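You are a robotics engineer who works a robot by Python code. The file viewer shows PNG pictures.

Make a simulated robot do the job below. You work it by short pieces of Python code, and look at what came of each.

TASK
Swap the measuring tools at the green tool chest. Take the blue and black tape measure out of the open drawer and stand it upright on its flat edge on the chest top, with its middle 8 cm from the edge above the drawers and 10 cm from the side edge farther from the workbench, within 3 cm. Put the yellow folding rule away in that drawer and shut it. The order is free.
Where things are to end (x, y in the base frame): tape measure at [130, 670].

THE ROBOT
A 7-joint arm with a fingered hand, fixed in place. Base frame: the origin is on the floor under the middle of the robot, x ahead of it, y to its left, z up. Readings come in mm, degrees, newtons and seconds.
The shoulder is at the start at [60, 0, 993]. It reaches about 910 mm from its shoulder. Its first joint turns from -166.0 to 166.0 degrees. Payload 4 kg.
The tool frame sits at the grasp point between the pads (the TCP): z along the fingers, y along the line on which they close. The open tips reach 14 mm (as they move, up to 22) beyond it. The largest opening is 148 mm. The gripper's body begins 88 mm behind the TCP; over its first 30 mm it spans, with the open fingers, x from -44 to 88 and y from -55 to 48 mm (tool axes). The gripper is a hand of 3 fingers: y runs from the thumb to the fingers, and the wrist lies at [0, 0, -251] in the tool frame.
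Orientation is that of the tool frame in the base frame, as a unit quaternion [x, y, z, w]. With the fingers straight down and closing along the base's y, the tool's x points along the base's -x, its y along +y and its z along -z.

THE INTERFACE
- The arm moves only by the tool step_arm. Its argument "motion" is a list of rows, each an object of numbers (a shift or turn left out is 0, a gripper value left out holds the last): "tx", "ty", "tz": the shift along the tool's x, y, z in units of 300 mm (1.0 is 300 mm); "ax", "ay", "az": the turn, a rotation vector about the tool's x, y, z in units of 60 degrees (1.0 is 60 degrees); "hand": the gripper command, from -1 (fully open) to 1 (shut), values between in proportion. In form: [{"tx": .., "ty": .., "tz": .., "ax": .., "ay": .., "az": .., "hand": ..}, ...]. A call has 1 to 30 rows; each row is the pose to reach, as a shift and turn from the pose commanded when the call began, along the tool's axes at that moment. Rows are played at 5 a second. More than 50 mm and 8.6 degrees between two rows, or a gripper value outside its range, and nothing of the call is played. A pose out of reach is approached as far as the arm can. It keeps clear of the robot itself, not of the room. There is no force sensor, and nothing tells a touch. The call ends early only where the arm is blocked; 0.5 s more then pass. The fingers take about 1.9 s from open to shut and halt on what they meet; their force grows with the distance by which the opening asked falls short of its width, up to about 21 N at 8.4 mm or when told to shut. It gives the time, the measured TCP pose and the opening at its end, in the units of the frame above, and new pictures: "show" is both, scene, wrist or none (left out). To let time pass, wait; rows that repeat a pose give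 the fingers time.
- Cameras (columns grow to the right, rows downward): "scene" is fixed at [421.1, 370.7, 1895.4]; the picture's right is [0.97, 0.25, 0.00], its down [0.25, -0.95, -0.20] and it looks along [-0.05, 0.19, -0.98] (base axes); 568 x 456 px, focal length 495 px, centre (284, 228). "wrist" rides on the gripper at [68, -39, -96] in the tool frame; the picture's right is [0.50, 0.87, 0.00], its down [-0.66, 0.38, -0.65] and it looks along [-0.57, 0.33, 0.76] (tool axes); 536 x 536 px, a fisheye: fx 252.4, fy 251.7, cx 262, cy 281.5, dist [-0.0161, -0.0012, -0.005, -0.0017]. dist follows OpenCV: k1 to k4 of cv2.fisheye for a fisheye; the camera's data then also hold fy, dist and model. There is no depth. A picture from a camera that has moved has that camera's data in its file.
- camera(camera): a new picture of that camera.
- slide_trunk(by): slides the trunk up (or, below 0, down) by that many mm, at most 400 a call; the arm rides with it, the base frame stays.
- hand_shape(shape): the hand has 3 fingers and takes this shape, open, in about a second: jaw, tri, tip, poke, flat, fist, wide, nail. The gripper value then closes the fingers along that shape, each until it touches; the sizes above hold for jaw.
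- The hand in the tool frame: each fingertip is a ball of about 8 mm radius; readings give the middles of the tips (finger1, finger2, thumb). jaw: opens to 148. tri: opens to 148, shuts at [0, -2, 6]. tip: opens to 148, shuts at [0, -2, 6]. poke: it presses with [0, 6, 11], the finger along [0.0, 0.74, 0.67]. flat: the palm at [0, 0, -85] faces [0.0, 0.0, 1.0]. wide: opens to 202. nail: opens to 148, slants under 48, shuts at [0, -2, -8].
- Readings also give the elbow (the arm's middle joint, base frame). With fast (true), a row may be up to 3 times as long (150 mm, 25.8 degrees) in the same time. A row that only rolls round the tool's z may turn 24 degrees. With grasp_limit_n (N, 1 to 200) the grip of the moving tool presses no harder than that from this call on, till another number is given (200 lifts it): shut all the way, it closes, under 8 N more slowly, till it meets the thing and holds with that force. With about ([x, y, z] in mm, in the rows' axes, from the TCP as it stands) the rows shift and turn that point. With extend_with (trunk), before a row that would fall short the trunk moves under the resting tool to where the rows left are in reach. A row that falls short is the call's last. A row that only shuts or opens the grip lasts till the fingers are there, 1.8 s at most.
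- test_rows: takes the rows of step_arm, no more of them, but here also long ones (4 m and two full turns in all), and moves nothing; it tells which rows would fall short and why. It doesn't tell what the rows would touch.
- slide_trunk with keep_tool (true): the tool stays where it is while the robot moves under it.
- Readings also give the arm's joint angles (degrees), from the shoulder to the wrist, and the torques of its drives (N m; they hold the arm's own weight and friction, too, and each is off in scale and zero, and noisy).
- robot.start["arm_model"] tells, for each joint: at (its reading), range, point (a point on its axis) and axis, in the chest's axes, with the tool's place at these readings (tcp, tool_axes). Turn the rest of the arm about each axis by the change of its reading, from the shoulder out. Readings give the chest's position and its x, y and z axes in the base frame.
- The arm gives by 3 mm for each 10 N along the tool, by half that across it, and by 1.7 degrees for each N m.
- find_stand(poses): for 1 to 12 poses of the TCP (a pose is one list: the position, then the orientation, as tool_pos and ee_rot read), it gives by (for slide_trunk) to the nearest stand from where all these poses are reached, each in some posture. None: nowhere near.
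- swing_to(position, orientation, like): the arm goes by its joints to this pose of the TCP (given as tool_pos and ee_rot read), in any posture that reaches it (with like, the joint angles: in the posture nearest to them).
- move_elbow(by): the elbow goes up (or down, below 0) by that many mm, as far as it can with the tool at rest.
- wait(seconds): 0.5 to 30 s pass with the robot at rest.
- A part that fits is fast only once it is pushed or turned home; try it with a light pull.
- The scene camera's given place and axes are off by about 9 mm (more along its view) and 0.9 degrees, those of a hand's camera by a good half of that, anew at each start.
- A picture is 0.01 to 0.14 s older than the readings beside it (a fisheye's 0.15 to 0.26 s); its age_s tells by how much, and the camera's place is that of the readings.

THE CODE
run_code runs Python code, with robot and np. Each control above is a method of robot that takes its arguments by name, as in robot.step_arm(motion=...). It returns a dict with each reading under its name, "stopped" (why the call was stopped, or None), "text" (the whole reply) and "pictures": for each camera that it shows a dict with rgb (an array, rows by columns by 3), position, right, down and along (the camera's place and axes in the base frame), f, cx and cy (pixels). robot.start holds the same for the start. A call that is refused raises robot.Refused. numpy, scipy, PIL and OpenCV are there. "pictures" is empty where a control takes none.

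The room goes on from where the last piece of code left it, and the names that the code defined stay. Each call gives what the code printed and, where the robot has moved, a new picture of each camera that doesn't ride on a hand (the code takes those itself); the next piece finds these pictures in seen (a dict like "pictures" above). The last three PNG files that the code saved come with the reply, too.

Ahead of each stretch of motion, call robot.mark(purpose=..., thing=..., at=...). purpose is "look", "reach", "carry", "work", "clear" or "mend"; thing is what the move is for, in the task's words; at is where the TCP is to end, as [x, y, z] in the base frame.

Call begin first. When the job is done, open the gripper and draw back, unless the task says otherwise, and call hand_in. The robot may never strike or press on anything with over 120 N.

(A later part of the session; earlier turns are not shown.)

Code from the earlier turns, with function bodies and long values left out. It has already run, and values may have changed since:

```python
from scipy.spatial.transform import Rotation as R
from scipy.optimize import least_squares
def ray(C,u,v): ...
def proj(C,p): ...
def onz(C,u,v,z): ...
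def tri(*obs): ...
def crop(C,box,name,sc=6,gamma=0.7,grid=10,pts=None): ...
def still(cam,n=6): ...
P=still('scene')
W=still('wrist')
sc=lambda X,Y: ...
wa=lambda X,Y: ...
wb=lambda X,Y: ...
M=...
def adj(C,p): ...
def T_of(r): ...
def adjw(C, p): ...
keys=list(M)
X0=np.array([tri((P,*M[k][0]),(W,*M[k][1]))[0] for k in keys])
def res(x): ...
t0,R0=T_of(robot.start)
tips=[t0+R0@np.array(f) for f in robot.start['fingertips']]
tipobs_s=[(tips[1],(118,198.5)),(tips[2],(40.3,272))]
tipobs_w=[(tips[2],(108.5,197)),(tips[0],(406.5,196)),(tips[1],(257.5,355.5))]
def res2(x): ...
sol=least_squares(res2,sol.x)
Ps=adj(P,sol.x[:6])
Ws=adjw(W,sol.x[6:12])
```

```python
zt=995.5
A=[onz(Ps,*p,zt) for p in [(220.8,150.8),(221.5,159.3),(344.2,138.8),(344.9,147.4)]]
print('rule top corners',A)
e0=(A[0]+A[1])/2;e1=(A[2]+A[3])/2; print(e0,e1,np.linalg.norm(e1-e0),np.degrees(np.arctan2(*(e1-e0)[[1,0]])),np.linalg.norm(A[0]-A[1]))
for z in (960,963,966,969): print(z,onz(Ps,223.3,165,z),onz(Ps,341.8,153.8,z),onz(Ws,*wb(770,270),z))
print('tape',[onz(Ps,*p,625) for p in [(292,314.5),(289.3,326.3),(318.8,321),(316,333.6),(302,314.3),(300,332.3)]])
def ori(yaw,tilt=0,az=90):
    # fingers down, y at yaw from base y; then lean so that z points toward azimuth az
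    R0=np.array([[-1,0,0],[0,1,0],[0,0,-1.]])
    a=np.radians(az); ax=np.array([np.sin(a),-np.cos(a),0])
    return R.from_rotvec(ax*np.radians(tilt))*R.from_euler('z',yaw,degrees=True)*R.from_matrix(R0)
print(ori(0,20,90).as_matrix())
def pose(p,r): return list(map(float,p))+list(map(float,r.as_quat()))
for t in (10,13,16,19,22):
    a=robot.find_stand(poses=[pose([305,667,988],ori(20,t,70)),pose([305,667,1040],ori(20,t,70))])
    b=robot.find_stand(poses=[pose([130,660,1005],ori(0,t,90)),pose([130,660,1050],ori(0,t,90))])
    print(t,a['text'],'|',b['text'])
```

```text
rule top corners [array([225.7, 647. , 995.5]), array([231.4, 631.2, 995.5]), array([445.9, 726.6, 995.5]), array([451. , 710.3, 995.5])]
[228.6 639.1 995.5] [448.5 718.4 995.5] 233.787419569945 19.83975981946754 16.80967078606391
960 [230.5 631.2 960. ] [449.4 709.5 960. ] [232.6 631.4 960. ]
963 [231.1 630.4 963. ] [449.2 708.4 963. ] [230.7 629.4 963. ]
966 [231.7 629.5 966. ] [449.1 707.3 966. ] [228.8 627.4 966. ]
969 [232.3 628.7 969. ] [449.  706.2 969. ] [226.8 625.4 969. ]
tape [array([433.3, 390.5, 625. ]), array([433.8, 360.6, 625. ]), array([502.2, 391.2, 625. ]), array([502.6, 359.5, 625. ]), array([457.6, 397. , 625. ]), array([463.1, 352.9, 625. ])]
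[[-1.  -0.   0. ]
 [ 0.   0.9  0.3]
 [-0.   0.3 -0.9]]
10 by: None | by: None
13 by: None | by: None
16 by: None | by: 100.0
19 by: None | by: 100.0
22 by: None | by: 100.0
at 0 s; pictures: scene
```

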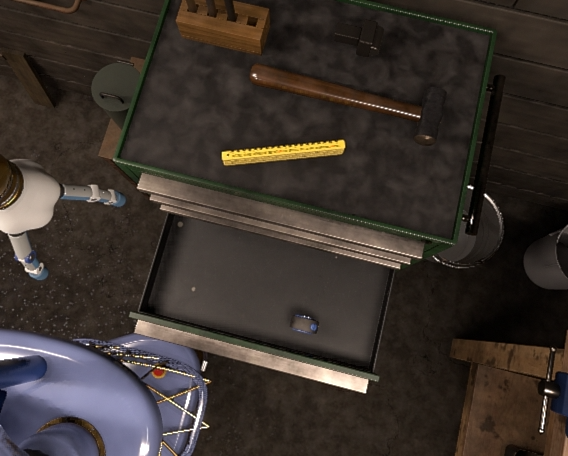

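```python
AM=robot.start['arm_model']
q0=np.array(AM['at']);PT=np.array(AM['point']);AX=np.array(AM['axis']);AX=AX/np.linalg.norm(AX,axis=1)[:,None];RG=np.array(AM['range'])
TA=R.from_matrix(np.array(AM['tool_axes']).T)
def fk(q,ch=992.8):
    Rm=np.eye(3);t=np.zeros(3);pts=[]
    for i in range(7):
        pts.append(Rm@PT[i]+t+[0,0,ch])
        Ri=R.from_rotvec(AX[i]*np.radians(q[i]-q0[i])).as_matrix()
        t=t+Rm@(PT[i]-Ri@PT[i]);Rm=Rm@Ri
    return Rm@np.array(AM['tcp'])+t+[0,0,ch],R.from_matrix(Rm)*TA,np.array(pts)
def ik(p,r,qs,ch,w=0.02):
    def f(q):
        a,b,_=fk(q,ch); return np.r_[a-p,np.degrees((b*r.inv()).as_rotvec())*4,(q-qs)*w]
    s=least_squares(f,np.clip(qs,RG[:,0]+.1,RG[:,1]-.1),bounds=(RG[:,0],RG[:,1])); return s.x,np.linalg.norm(s.fun[:6])
for j4 in (2,10,20,30,43.7):
    q=q0.copy();q[3]=j4;print(j4,np.linalg.norm(fk(q)[2][5]-fk(q)[2][1]))
cmd_p=np.array(robot.start['tool_pos'],float); cmd_r=R.from_quat(robot.start['ee_rot'])
def row(p,r,p0=None,r0=None,hand=None):
    p0=cmd_p if p0 is None else p0; r0=cmd_r if r0 is None else r0
    t=r0.inv().apply(np.asarray(p,float)-p0)/300; a=np.degrees((r0.inv()*r).as_rotvec())/60
    d=dict(tx=t[0],ty=t[1],tz=t[2],ax=a[0],ay=a[1],az=a[2]); d={k:float(v) for k,v in d.items()}
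    if hand is not None: d['hand']=float(np.clip(hand,-1,1))
    return d
for t in (14,17,20,23,26):
    for p,r in [([305,667,988],ori(20,t,70)),([130,660,1005],ori(0,t-5,90))]:
        print(t,p,ik(np.array(p),r,q0,1150))
        print(robot.test_rows(motion=[row(np.array(p)-[0,0,155],r)])['text'])
```

```text
2 661.165719722848
10 663.850965586782
20 662.6611541523777
30 656.430080499655
43.7 639.8022919705381
14 [305, 667, 988] (array([-65.6,  68. ,  16. ,  31.4, -16.1,  67.7, -35.8]), np.float64(0.008656775830498405))
every row is in reach
fingertips at the last pose, as now bent (base frame): [[224.0, 683.0, 823.0], [357.0, 729.0, 845.0], [334.0, 593.0, 811.0]]
14 [130, 660, 1005] (array([-77.8,  58. ,  14.5,  47.7, -12.5,  66.6,  -1.2]), np.float64(0.008518056894223957))
every row is in reach
fingertips at the last pose, as now bent (base frame): [[59.0, 701.0, 850.0], [201.0, 701.0, 850.0], [130.0, 580.0, 831.0]]
17 [305, 667, 988] (array([-63.8,  63.2,  17.1,  42.1, -17.6,  59.3, -33.7]), np.float64(0.009492822999506257))
every row is in reach
fingertips at the last pose, as now bent (base frame): [[225.0, 683.0, 822.0], [357.0, 728.0, 849.0], [334.0, 594.0, 808.0]]
17 [130, 660, 1005] (array([-76.8,  54.7,  14.8,  54.5, -12.5,  60.1,  -0.7]), np.float64(0.011805826466938445))
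every row is in reach
fingertips at the last pose, as now bent (base frame): [[59.0, 701.0, 853.0], [201.0, 701.0, 852.0], [130.0, 581.0, 827.0]]
20 [305, 667, 988] (array([-62.5,  59.9,  17.7,  49.9, -19. ,  52.3, -31.9]), np.float64(0.013011220023485095))
every row is in reach
fingertips at the last pose, as now bent (base frame): [[225.0, 684.0, 822.0], [356.0, 727.0, 853.0], [335.0, 595.0, 805.0]]
20 [130, 660, 1005] (array([-75.9,  52. ,  14.9,  60.4, -12.5,  54. ,  -0.3]), np.float64(0.014289165846328245))
every row is in reach
fingertips at the last pose, as now bent (base frame): [[59.0, 701.0, 855.0], [201.0, 701.0, 854.0], [130.0, 582.0, 823.0]]
23 [305, 667, 988] (array([-61.5,  57.2,  18.2,  56.2, -20.5,  46. , -30.1]), np.float64(0.015539473728034306))
every row is in reach
fingertips at the last pose, as now bent (base frame): [[225.0, 684.0, 821.0], [356.0, 726.0, 857.0], [335.0, 597.0, 802.0]]
23 [130, 660, 1005] (array([-75.1,  49.6,  15. ,  65.6, -12.5,  48.2,   0.1]), np.float64(0.016324888521801275))
every row is in reach
fingertips at the last pose, as now bent (base frame): [[59.0, 700.0, 857.0], [201.0, 701.0, 856.0], [130.0, 584.0, 819.0]]
26 [305, 667, 988] (array([-60.7,  55. ,  18.3,  61.7, -22.1,  40. , -28.1]), np.float64(0.017487353829181273))
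every row is in reach
fingertips at the last pose, as now bent (base frame): [[225.0, 685.0, 821.0], [355.0, 725.0, 860.0], [336.0, 598.0, 799.0]]
26 [130, 660, 1005] (array([-74.5,  47.6,  15. ,  70.4, -12.5,  42.5,   0.4]), np.float64(0.01808537082330971))
every row is in reach
fingertips at the last pose, as now bent (base frame): [[59.0, 700.0, 859.0], [201.0, 700.0, 859.0], [130.0, 585.0, 815.0]]
at 0 s; pictures: scene
```

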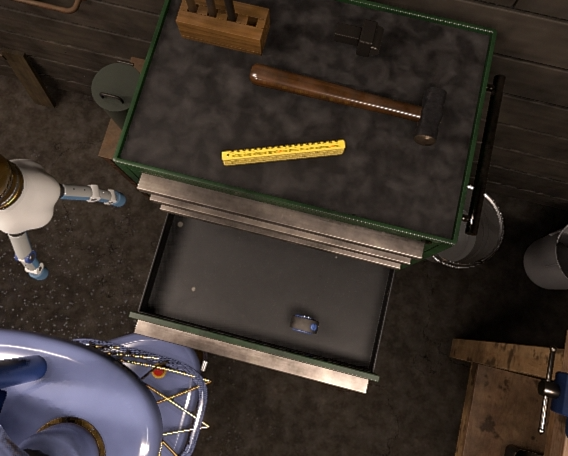

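```python
from scipy.spatial.transform import Slerp
from scipy.interpolate import CubicSpline, PchipInterpolator
cmd_h=-1.0
LOG=[]
def show(r):
    print({k:r[k] for k in('stopped','time_s','tool_pos','ee_rot','finger_gap','fingertips','joint angles','elbow','chest position') if k in r})
def plan(wps,vmax=42,wmax=7,hand=None,hspan=(0,1),nmin=2,blend=0):
    # wps: list of (p,r); polyline with rounded corners, eased speed
    ps=[cmd_p]+[np.array(w[0],float) for w in wps]; rs=[cmd_r]+[w[1] for w in wps]
    d=[max(np.linalg.norm(ps[i+1]-ps[i])/vmax,np.degrees((rs[i+1]*rs[i].inv()).magnitude())/wmax,1e-3) for i in range(len(wps))]
    s=np.r_[0,np.cumsum(d)]; L=s[-1]; sl=Slerp(s,R.concatenate(rs)); ps=np.array(ps)
    def at(u):
        b=min(blend,u,L-u)
        us=np.clip(u+np.linspace(-b,b,9),0,L)
        return np.mean([[np.interp(x,s,ps[:,k]) for k in range(3)] for x in us],0),sl(us).mean()
    n=max(nmin,int(np.ceil(L+2)))
    v=np.minimum(1,np.minimum(np.arange(1,n+1),np.arange(n,0,-1))/3.); u=np.cumsum(v)/v.sum()*L
    out=[]
    for i,x in enumerate(u):
        p,r=at(min(x,L)); h=None
        if hand is not None:
            f=np.clip(((i+1)/n-hspan[0])/(hspan[1]-hspan[0]),0,1); h=cmd_h+(hand-cmd_h)*f
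        out.append((p,r,h))
    return out
def rows_of(path): return [row(p,r,hand=h) for p,r,h in path]
def test(path): print(len(path),robot.test_rows(motion=rows_of(path))['text'])
def play(path,**kw):
    global cmd_p,cmd_r,cmd_h,last
    r=robot.step_arm(motion=rows_of(path),**kw); last=r
    cmd_p,cmd_r=path[-1][0].copy(),path[-1][1]
    if path[-1][2] is not None: cmd_h=path[-1][2]
    show(r); print('err',np.array(r['tool_pos'])-cmd_p,np.degrees((R.from_quat(r['ee_rot'])*cmd_r.inv()).as_rotvec()))
    if r['stopped']: print(r['text'])
    return r
def tipsw(r):
    t,Rm=T_of(r); return np.array([t+Rm@np.array(f) for f in r['fingertips']])
R_rule=ori(19.84,17,69)
u_rule=np.array([np.cos(np.radians(19.84)),np.sin(np.radians(19.84)),0]); n_rule=np.array([-u_rule[1],u_rule[0],0])
c_rule=(e0+e1)/2
g=c_rule-28*u_rule; g[2]=990
pre=g-75*R_rule.apply([0,0,1])
print(g,pre)
robot.mark(purpose='reach',thing='yellow folding rule',at=[float(x) for x in g])
r=robot.slide_trunk(by=150,keep_tool=True); show(r)
path=plan([(pre,R_rule)],hand=0.3,hspan=(0,0.9))
test(path)
```

```text
[312.2 669.3 990. ] [ 304.3  648.8 1061.7]
{'stopped': None, 'time_s': 2.8, 'tool_pos': [77.9, 437.1, 1210.6], 'ee_rot': [0.001, 1.0, 0.0, 0.001], 'finger_gap': 148.0, 'fingertips': [[71.6, 41.5, 5.5], [-71.1, 41.3, 6.2], [0.5, -81.4, 6.3]], 'joint angles': [-73.8, 13.4, 17.3, 84.0, -4.0, 83.2, 1.1], 'elbow': [79.4, 110.6, 1462.1], 'chest position': [-0.6, 0.1, 1144.4]}
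11 every row is in reach
fingertips at the last pose, as now bent (base frame): [[225.0, 665.0, 1051.0], [357.0, 710.0, 1078.0], [334.0, 576.0, 1037.0]]
at 3 s; pictures: scene
```

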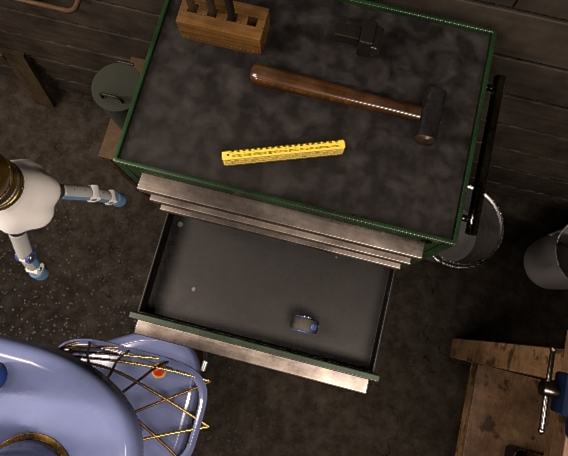

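```python
r1=play(path)
W1=still('wrist');P1=still('scene')
wp=sol.x[6:12]; sp=sol.x[:6]
W1s=adjw(W1,wp);P1s=adj(P1,sp)
box=[a for a in A]+[a-[0,0,32.5] for a in A]
crop(W1s,(0,0,536,536),'a.png',sc=3,grid=20,pts=box+list(tipsw(r1)))
crop(P1s,(100,40,400,260),'b.png',sc=5,grid=20,pts=list(tipsw(r1)))
```

```text
{'stopped': None, 'time_s': 5.3, 'tool_pos': [304.1, 648.8, 1059.0], 'ee_rot': [-0.17, 0.975, 0.125, 0.073], 'finger_gap': 50.8, 'fingertips': [[28.4, 17.3, 6.1], [-27.8, 17.0, 5.7], [-0.7, -34.9, 5.7]], 'joint angles': [-63.3, 55.0, 16.0, 44.1, -14.6, 65.5, -35.0], 'elbow': [185.7, 271.0, 1307.8], 'chest position': [-0.5, 0.3, 1144.3]}
err [-0.2  0.  -2.7] [-0.3  0.3 -0. ]
at 5 s; pictures: scene, a.png, b.png
```

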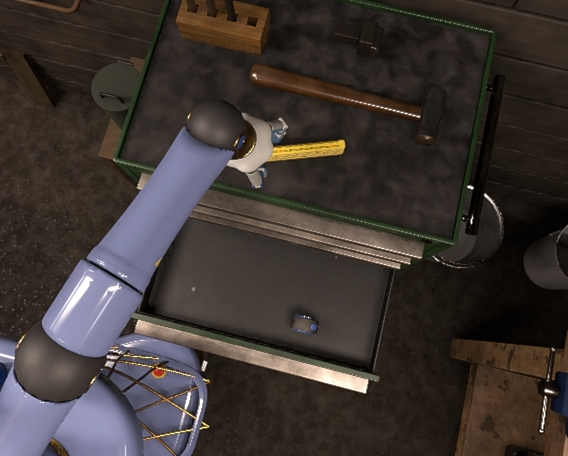

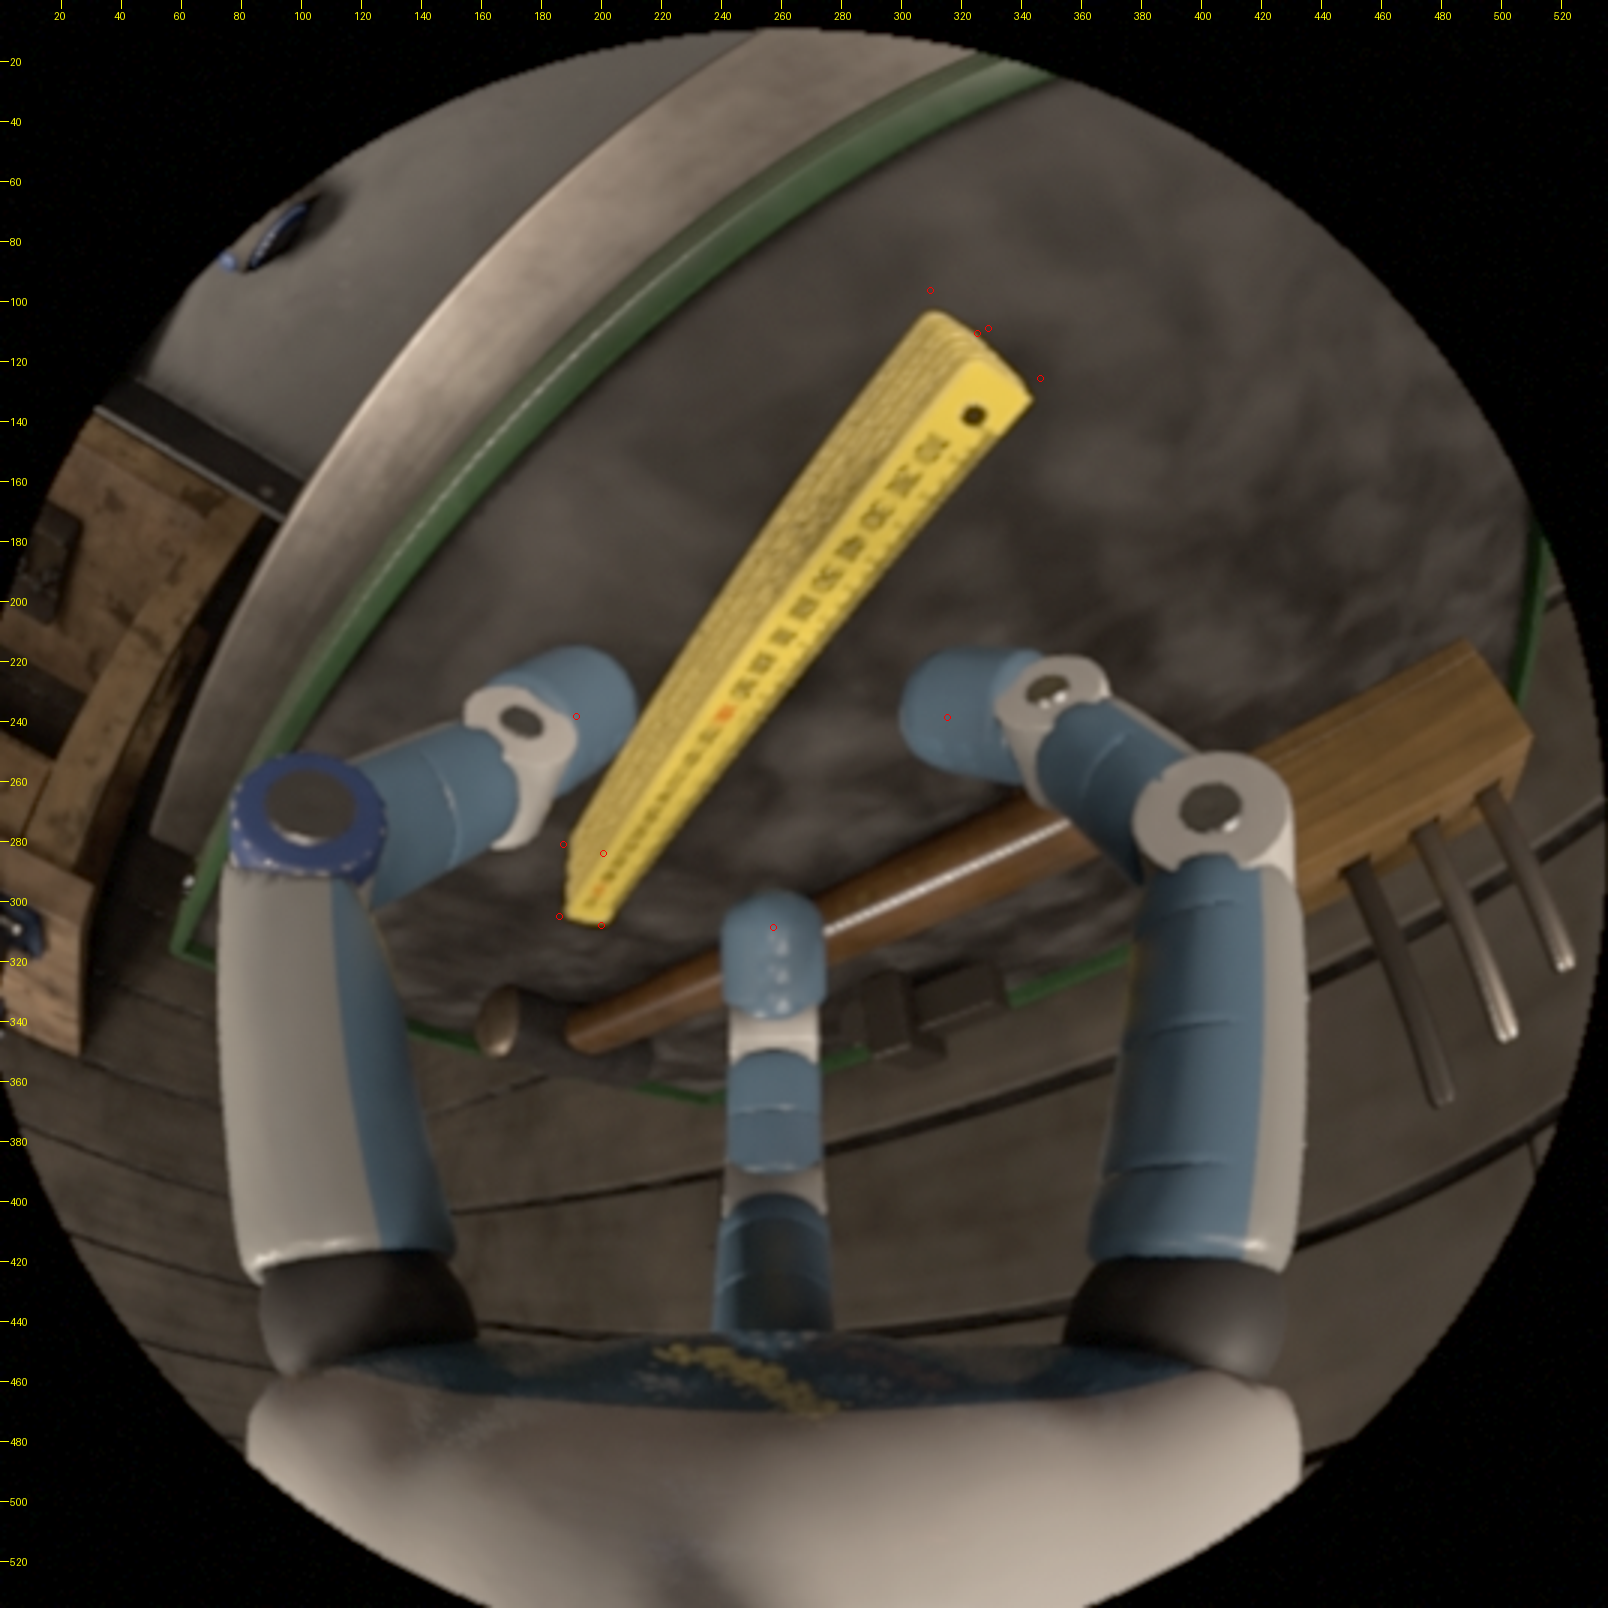

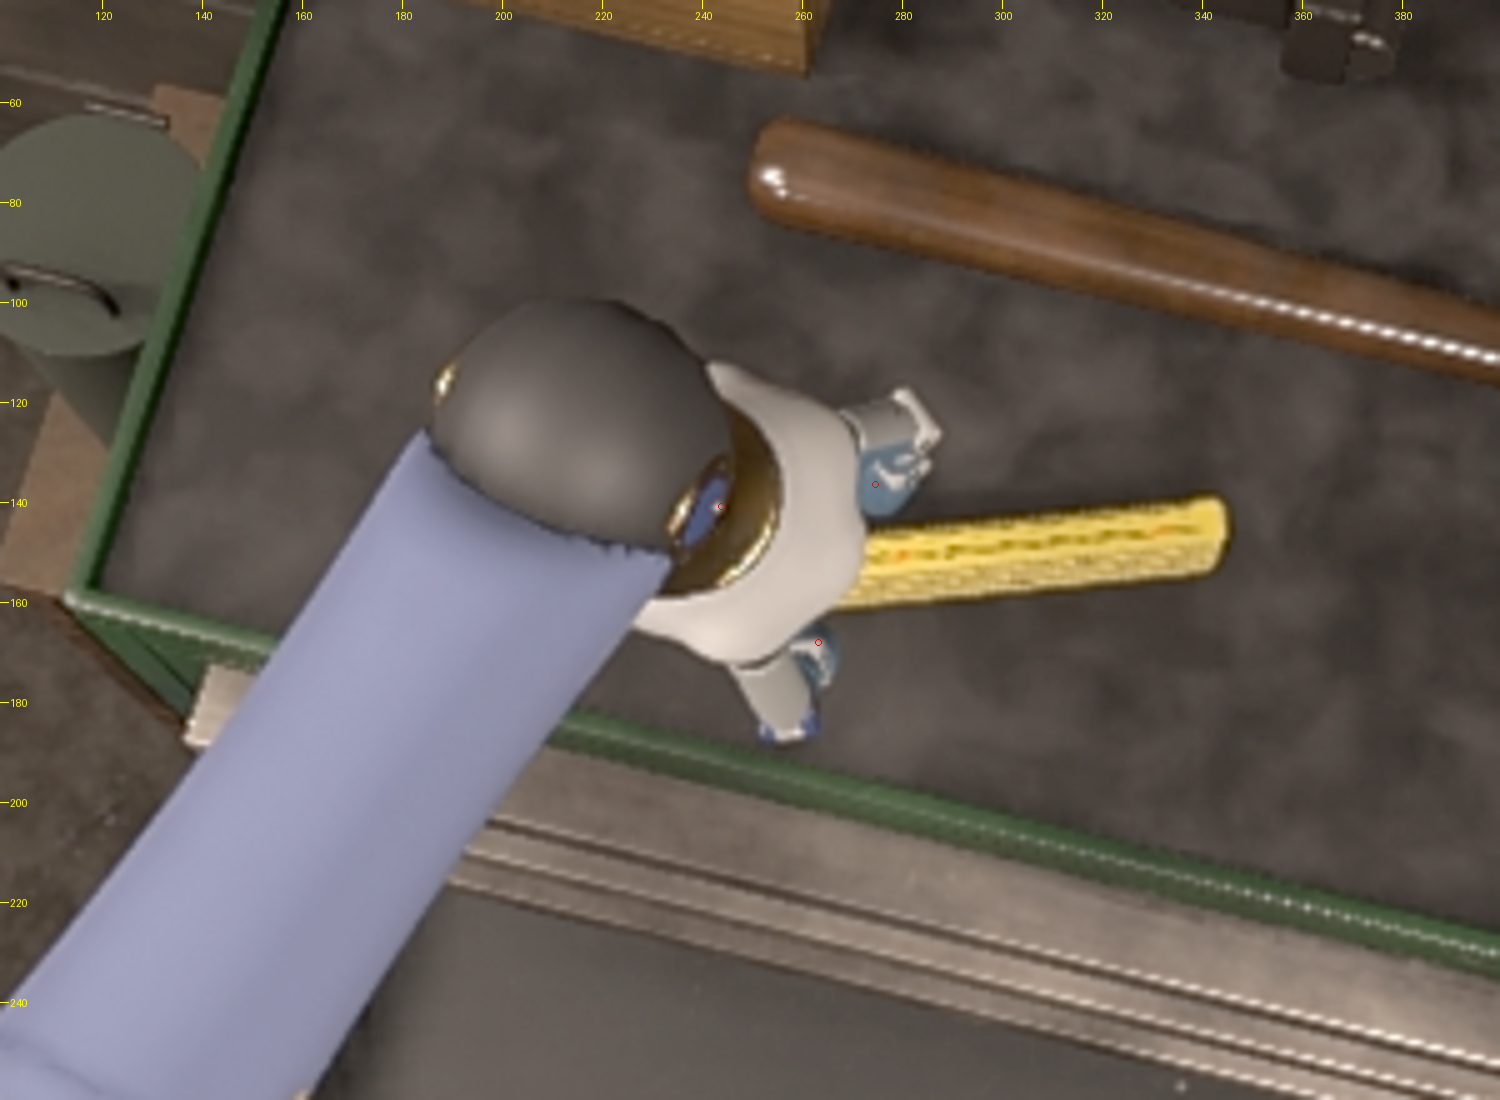

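```python
crop(W1,(280,90,360,170),'a.png',sc=14,gamma=0.9)
crop(W1,(170,200,340,340),'b.png',sc=8,gamma=0.8)
crop(W1,(30,60,150,340),'c.png',sc=5)
```

```text
at 5 s; pictures: a.png, b.png, c.png
```

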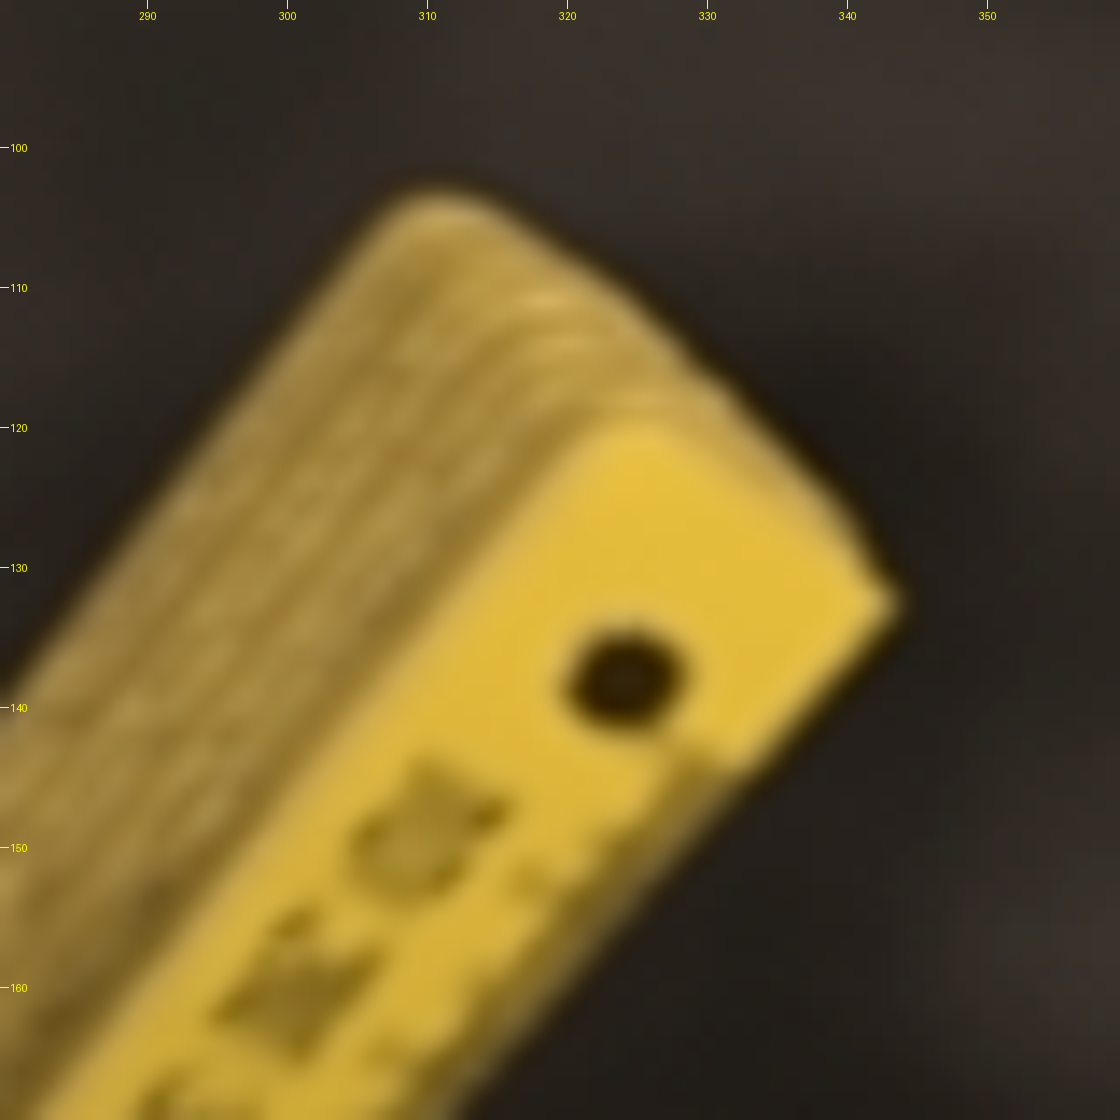

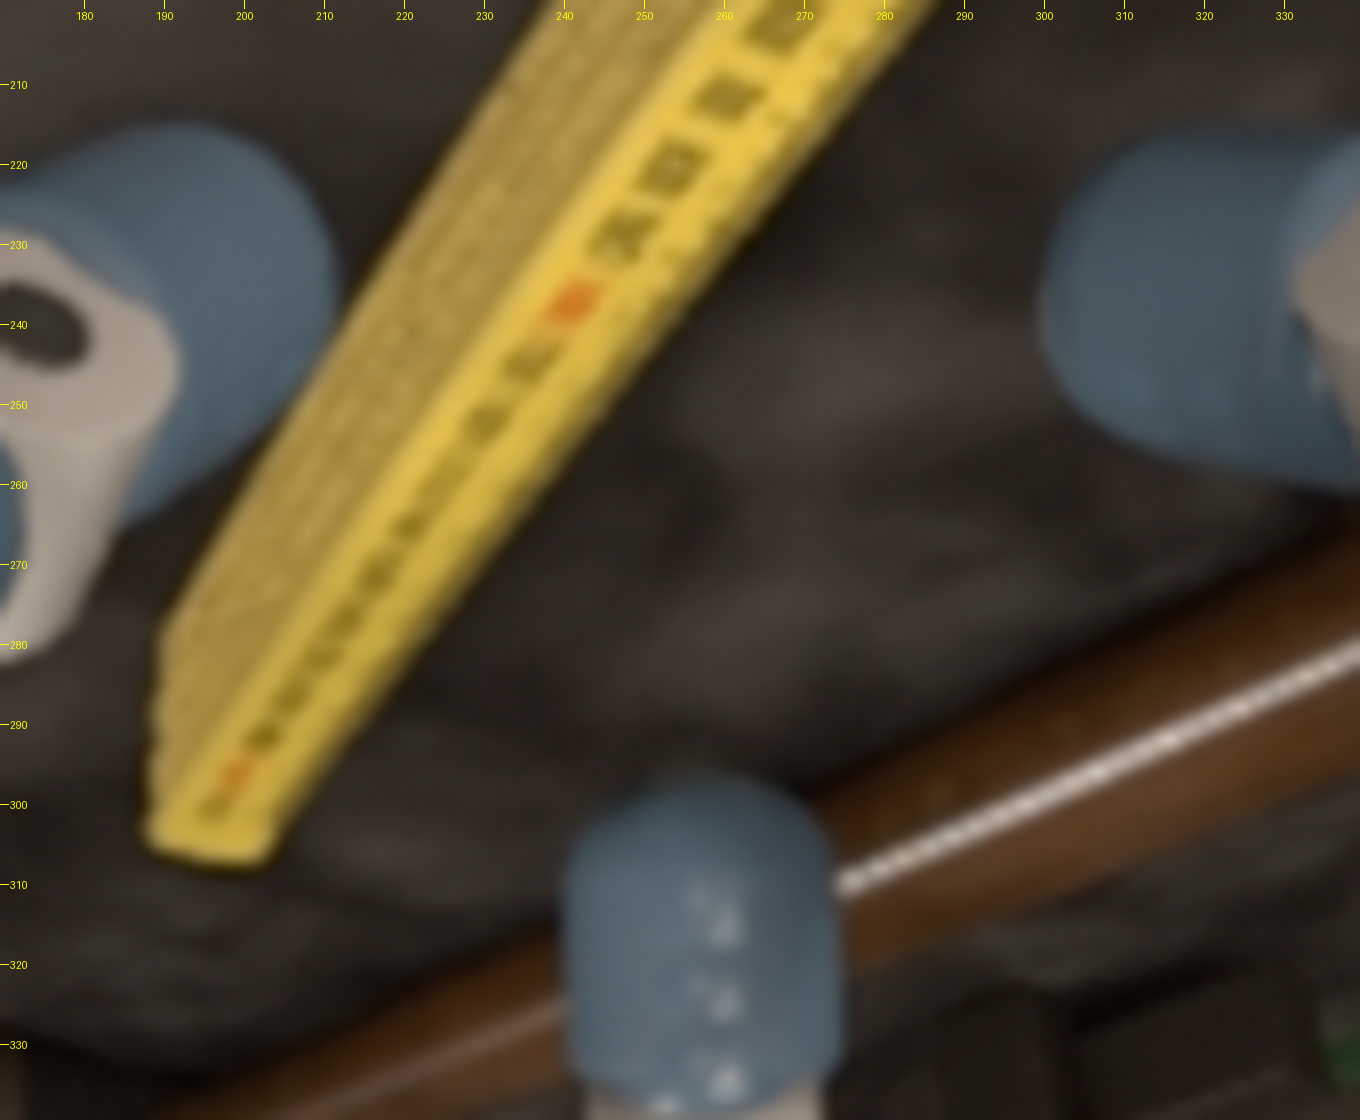

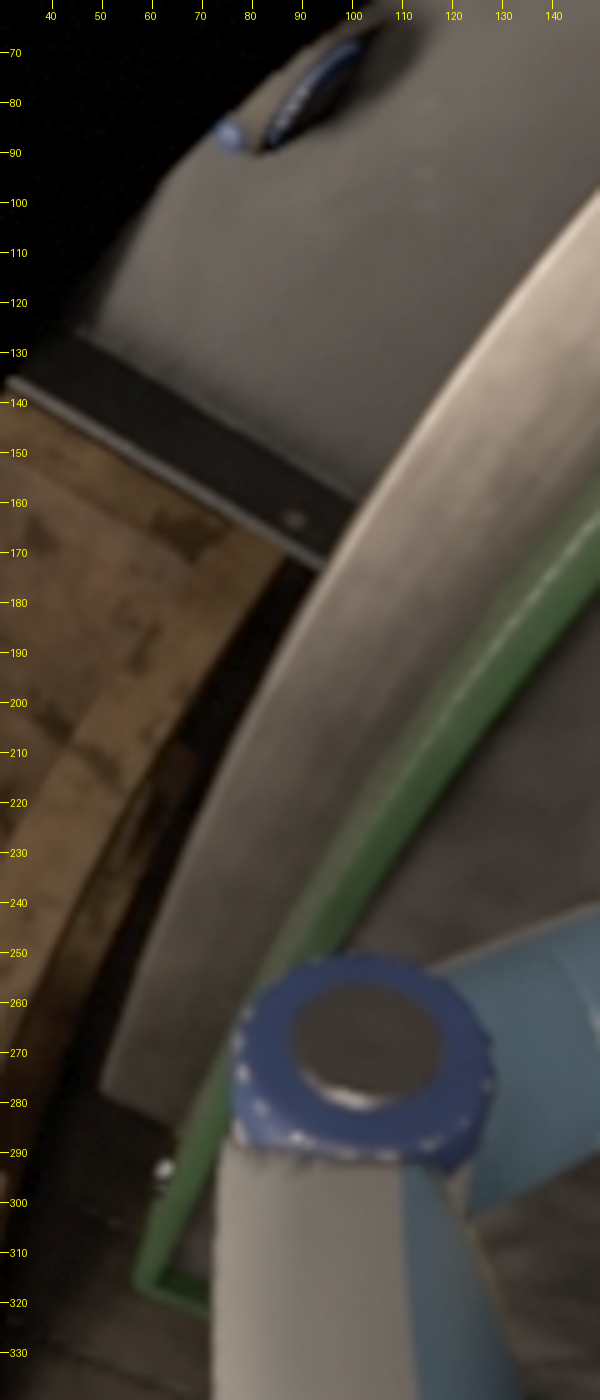

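```python
views={'S':P,'W0':W,'W1':W1}
obs=[]
for k,(a,b) in M.items(): obs+=[('S',k,a,0.6),('W0',k,b,0.7)]
obs+=[('W1','rivet',(324.2,138.0),.5),('W1','ruleR',(195,306.8),.8),('W1','topFR',(56.5,317),1),('W1','topBR',(237.2,367.8),1),('W1','h1R',(49.5,277.3),1),('W1','button',(75.3,86),1),
('W1','o100',(241,237.2),.5),('S','o100',(279.9,150.6),.6),('W1','o200',(198.8,296.3),.5),('S','o200',(331.7,145.6),.6)]
t1=tipsw(r1)
fixed=[('S',p,uv,1.0) for p,uv in tipobs_s]+[('W0',p,uv,1.5) for p,uv in tipobs_w]+[('W1',t1[2],(191.5,235),1.5),('W1',t1[0],(319.5,236.5),1.5),('W1',t1[1],(257.3,312.8),1.5)]
eqs=[(a,b,2,1.) for a,b in[('spot1','spot2'),('spot1','spot3'),('topFL','topFR'),('topFL','topBR'),('h1L','h1R'),('h4L','h4R'),('h4L','h4Lin'),('frontL','frontR'),('rivet','ruleR'),('rivet','o100'),('rivet','o200')]]
eqs+=[(a,b,i,1.) for a,b in[('h1L','h2L'),('h1L','h3L')] for i in(0,1)]
def BA(verbose=True):
    global sp,wp,XX,VS
    ks=sorted({o[1] for o in obs}); wv=[v for v in views if v[0]=='W']
    def cams(x):
        V={}
        for v,C in views.items():
            if v[0]=='S': V[v]=adj(C,x[:6])
            else:
                i=wv.index(v); V[v]=adj(adjw(C,x[6:12]),x[12+6*i:18+6*i])
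        return V
    n0=12+6*len(wv); x0=np.r_[sp,wp,np.zeros(6*len(wv))]; V=cams(x0)
    X0=[tri(*[(V[v],*uv) for v,kk,uv,s in obs if kk==k])[0] for k in ks]
    def f(x):
        V=cams(x); X=dict(zip(ks,x[n0:].reshape(-1,3)))
        r=list(x[:3]/[4,4,8])+list(x[3:6]/0.55)+list(x[6:9]/3)+list(x[9:12]/0.33)+list((x[12:n0].reshape(-1,6)/[.7,.7,.7,.12,.12,.12]).ravel())
        for v,k,uv,s in obs: r+=list((proj(V[v],X[k])-uv)/s)
        for v,p,uv,s in fixed: r+=list((proj(V[v],p)-uv)/s)
        for a,b,i,s in eqs: r.append((X[a][i]-X[b][i])/s)
        return np.array(r)
    s=least_squares(f,np.r_[x0,np.ravel(X0)],loss='soft_l1',f_scale=2)
    sp,wp=s.x[:6],s.x[6:12]; VS=cams(s.x); XX=dict(zip(ks,s.x[n0:].reshape(-1,3)))
    cov=np.linalg.inv(s.jac.T@s.jac); sd=np.sqrt(np.diag(cov))[n0:].reshape(-1,3)
    print(np.round(s.x[:12],2).tolist(),np.round(s.x[12:n0],2).tolist(),s.cost)
    if verbose:
        for k,e in zip(ks,sd): print(k,XX[k],'sd',e,[(v,np.round(proj(VS[v],XX[k])-uv,1).tolist()) for v,kk,uv,_ in obs if kk==k])
        for v,p,uv,_ in fixed: print(v,proj(VS[v],p)-uv)
BA()
zt=np.mean([XX[k][2] for k in('rivet','o100','o200')])
C=VS['W1']
print(zt,[onz(C,*p,zt) for p in[(324,118),(343.7,132.5),(187.7,305),(202.5,307.7),(310,137),(312,169.5),(286.5,200),(258.5,200)]])
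for z in(955,958,961,964): print(z,[onz(C,*p,z) for p in[(310,101.5),(280,139),(237.3,200),(189.5,278.5)]])
```

```text
[-2.57, -1.38, -2.28, -0.54, -0.39, -0.56, 2.66, 1.4, 1.69, -0.17, 0.59, 0.05] [-0.31, 0.13, 0.2, 0.1, 0.02, 0.01, 0.33, 0.21, -0.13, -0.03, -0.03, 0.01] 20.782092266797477
button [497.  376.5 627.2] sd [3.2 2.  6. ] [('S', [-0.1, 0.1]), ('W0', [0.4, -0.2]), ('W1', [-0.3, 0.6])]
frontL [ 46.2 296.  641.1] sd [2.2 2.1 6.8] [('S', [0.0, -0.2]), ('W0', [-0.3, -0.1])]
frontR [680.3 295.7 641.1] sd [4.5 2.4 6.8] [('S', [0.2, -0.3]), ('W0', [-0.6, -0.4])]
h1L [ 69.1 555.5 924. ] sd [1.2 1.6 2.9] [('S', [0.2, -0.1]), ('W0', [-0.1, -0.2])]
h1R [655.  556.  923.8] sd [3.3 1.9 2.9] [('S', [-0.2, 0.3]), ('W0', [0.3, 0.5]), ('W1', [0.2, 0.2])]
h2L [ 69.1 555.5 829.9] sd [1.3 1.7 4.6] [('S', [-0.0, 0.3]), ('W0', [0.2, 0.1])]
h3L [ 69.2 555.3 736.1] sd [1.4 1.8 5.8] [('S', [0.1, -0.1]), ('W0', [0.1, -0.1])]
h4L [ 69.9 256.  641.1] sd [2.2 2.2 6.2] [('S', [0.3, 0.1]), ('W0', [0.2, -0.5])]
h4Lin [ 71.  288.2 641.1] sd [2.1 2.1 6.3] [('S', [-0.1, -0.2]), ('W0', [-0.2, 0.1])]
h4R [656.9 255.1 641.1] sd [4.3 2.4 6.2] [('S', [-0.0, -0.1]), ('W0', [-0.2, 0.1])]
o100 [336.9 678.7 993.4] sd [1.4 1.7 1.9] [('W1', [0.1, -0.0]), ('S', [0.2, 0.1])]
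o200 [430.2 712.4 993.2] sd [2.  1.9 1.8] [('W1', [0.1, 0.0]), ('S', [0.1, 0.3])]
red [ 76.1 123.8 271.5] sd [ 3.6  4.4 16.4] [('S', [-0.2, 0.2]), ('W0', [0.4, 0.5])]
rivet [242.6 647.5 993.2] sd [0.8 1.3 1.8] [('S', [0.5, -0.2]), ('W0', [0.3, 0.6]), ('W1', [0.0, -0.2])]
ruleR [452.7 724.2 993. ] sd [2.1 2.1 1.9] [('S', [-0.1, 0.0]), ('W0', [0.3, 0.0]), ('W1', [-0.2, 0.2])]
spot1 [ 84.2 555.8 565.7] sd [2.2 2.6 7.2] [('S', [0.1, 0.0]), ('W0', [0.1, -0.1])]
spot2 [168.  395.5 565.8] sd [2.2 2.1 7.2] [('S', [0.1, 0.1]), ('W0', [0.1, -0.1])]
spot3 [517.3 571.3 565.7] sd [3.6 2.7 7.2] [('S', [-0.1, 0.2]), ('W0', [0.2, 0.3])]
topBR [ 699.4 1049.4  966.5] sd [3.7 4.5 2.7] [('S', [-0.1, -0.2]), ('W0', [-0.2, 0.1]), ('W1', [-0.7, -0.1])]
topFL [ 22.5 591.  966.6] sd [1.3 1.8 2.6] [('S', [0.0, -0.1]), ('W0', [-0.1, -0.0])]
topFR [701.7 590.6 966.6] sd [3.5 2.  2.7] [('S', [0.0, -0.2]), ('W0', [-0.2, -0.0]), ('W1', [-0.1, -0.3])]
S [-1.7  1.3]
S [-0.4 -1.3]
W0 [-0.4  0. ]
W0 [0.6 0.7]
W0 [-0.6 -2.6]
W1 [1.  2.4]
W1 [-2.6  1.4]
W1 [ 1.  -4.6]
993.243219955801 [array([235.6, 635.9, 993.2]), array([230.4, 651.3, 993.2]), array([454. , 714.8, 993.2]), array([447.7, 731.8, 993.2]), array([249.4, 641.8, 993.2]), array([261.2, 662.8, 993.2]), array([289. , 673. , 993.2]), array([303.3, 659.6, 993.2])]
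955 [array([234.3, 637.6, 955. ]), array([269.7, 649.7, 955. ]), array([332.8, 672.2, 955. ]), array([455.8, 716.6, 955. ])]
958 [array([234.4, 636.4, 958. ]), array([269.3, 648.3, 958. ]), array([331.3, 670.5, 958. ]), array([452.2, 714.1, 958. ])]
961 [array([234.6, 635.2, 961. ]), array([268.9, 646.9, 961. ]), array([329.8, 668.7, 961. ]), array([448.5, 711.5, 961. ])]
964 [array([234.8, 634. , 964. ]), array([268.4, 645.5, 964. ]), array([328.3, 666.9, 964. ]), array([444.9, 709. , 964. ])]
at 5 s; pictures: none, as the robot has not moved
```

```python
ZM=960.0
c_rule=np.array([342,683.5,0.])
def tipsr(r): return np.array([[.866*r,.5*r,6],[-.866*r,.5*r,6],[0,-r,6]])
tt=R_rule.apply(tipsr(22.3))
nn=tt@n_rule; print(nn,tt[:,2])
off_n=((nn[0]+nn[1])/2+nn[2])/2
g=c_rule-28*u_rule-off_n*n_rule-(tt.mean(0)@u_rule)*u_rule; g[2]=ZM+14.5-tt[2,2]
print(g,g+tt, g+R_rule.apply(tipsr(34)))
err=np.array(r1['tool_pos'])-cmd_p
gc=g-err
path=plan([(gc-35*R_rule.apply([0,0,1])*[.5,.5,1],R_rule),(gc,R_rule)],vmax=22,blend=0.7)
test(path)
r2=play(path)
print(tipsw(r2))
W2=still('wrist'); W2s=adjw(W2,wp)
crop(W2s,(100,60,420,380),'a.png',sc=4,grid=20,pts=list(tipsw(r2))+[XX['rivet'],XX['o100'],XX['o200']])
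```

```text
[ 12.6  11.8 -20.4] [ -7.    0.4 -10.7]
[313.2 677.5 985.2] [[291.9 683.2 978.2]
 [327.9 695.3 985.6]
 [321.6 658.8 974.5]] [[280.5 685.4 977.6]
 [335.2 703.8 988.8]
 [325.8 648.2 971.9]]
6 every row is in reach
fingertips at the last pose, as now bent (base frame): [[282.0, 686.0, 980.0], [334.0, 703.0, 990.0], [326.0, 648.0, 974.0]]
{'stopped': None, 'time_s': 7.0, 'tool_pos': [314.1, 676.2, 987.2], 'ee_rot': [-0.17, 0.974, 0.127, 0.074], 'finger_gap': 50.8, 'fingertips': [[29.2, 17.7, 6.1], [-28.8, 16.3, 6.1], [-0.7, -34.9, 5.7]], 'joint angles': [-65.4, 67.9, 15.2, 31.1, -15.4, 65.1, -36.1], 'elbow': [186.4, 299.4, 1236.9], 'chest position': [-0.5, 0.2, 1144.3]}
err [ 0.7 -1.3 -0.7] [-0.   0.2 -0. ]
[[281.3 684.8 979.8]
 [335.8 701.7 990.4]
 [327.6 646.2 974.1]]
at 7 s; pictures: scene, a.png
```

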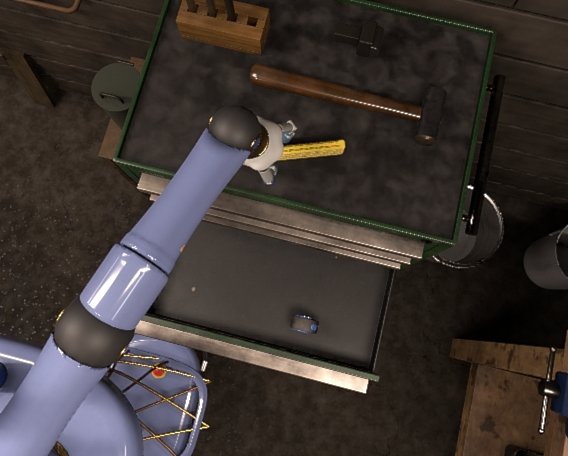

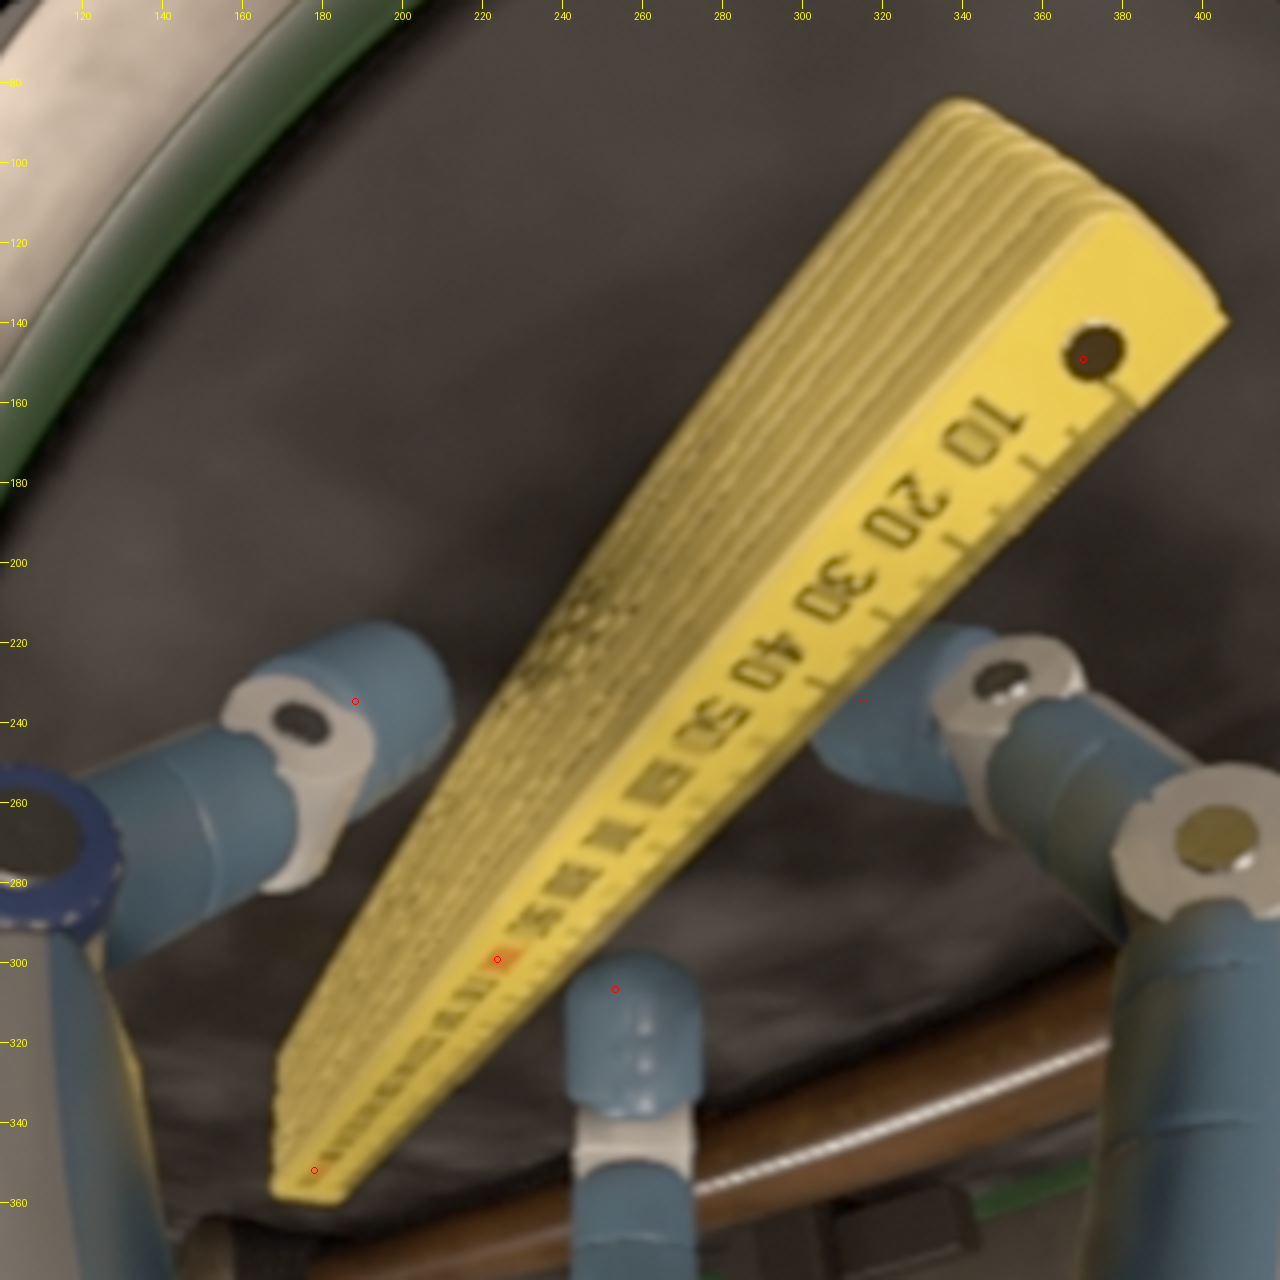

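```python
d=g-np.array(r2['tool_pos'])
pg=cmd_p+d
path=[(pg,R_rule,0.4),(pg,R_rule,1.0),(pg,R_rule,1.0)]
r3=play(path)
print(tipsw(r3)); print(r3['joint torques'])
W3=still('wrist'); W3s=adjw(W3,wp)
crop(W3s,(100,60,420,380),'a.png',sc=4,grid=20,pts=list(tipsw(r3))+[XX['rivet'],XX['o100'],XX['o200']])
```

```text
{'stopped': None, 'time_s': 8.8, 'tool_pos': [312.3, 679.2, 983.7], 'ee_rot': [-0.17, 0.974, 0.127, 0.074], 'finger_gap': 18.4, 'fingertips': [[11.2, 7.7, 7.1], [-11.7, 7.8, 6.7], [0.6, -22.7, 6.0]], 'joint angles': [-65.7, 68.4, 15.2, 30.5, -15.4, 65.2, -36.0], 'elbow': [185.1, 298.7, 1234.2], 'chest position': [-0.5, 0.3, 1144.3]}
err [-0.2  0.5 -2.2] [-0.   0.2 -0. ]
[[299.9 684.6 976.5]
 [321.1 691.8 981.2]
 [320.3 660.  972.8]]
[0.78, -23.68, 1.16, -5.96, 0.04, -0.15, 0.17]
at 9 s; pictures: scene, a.png
```

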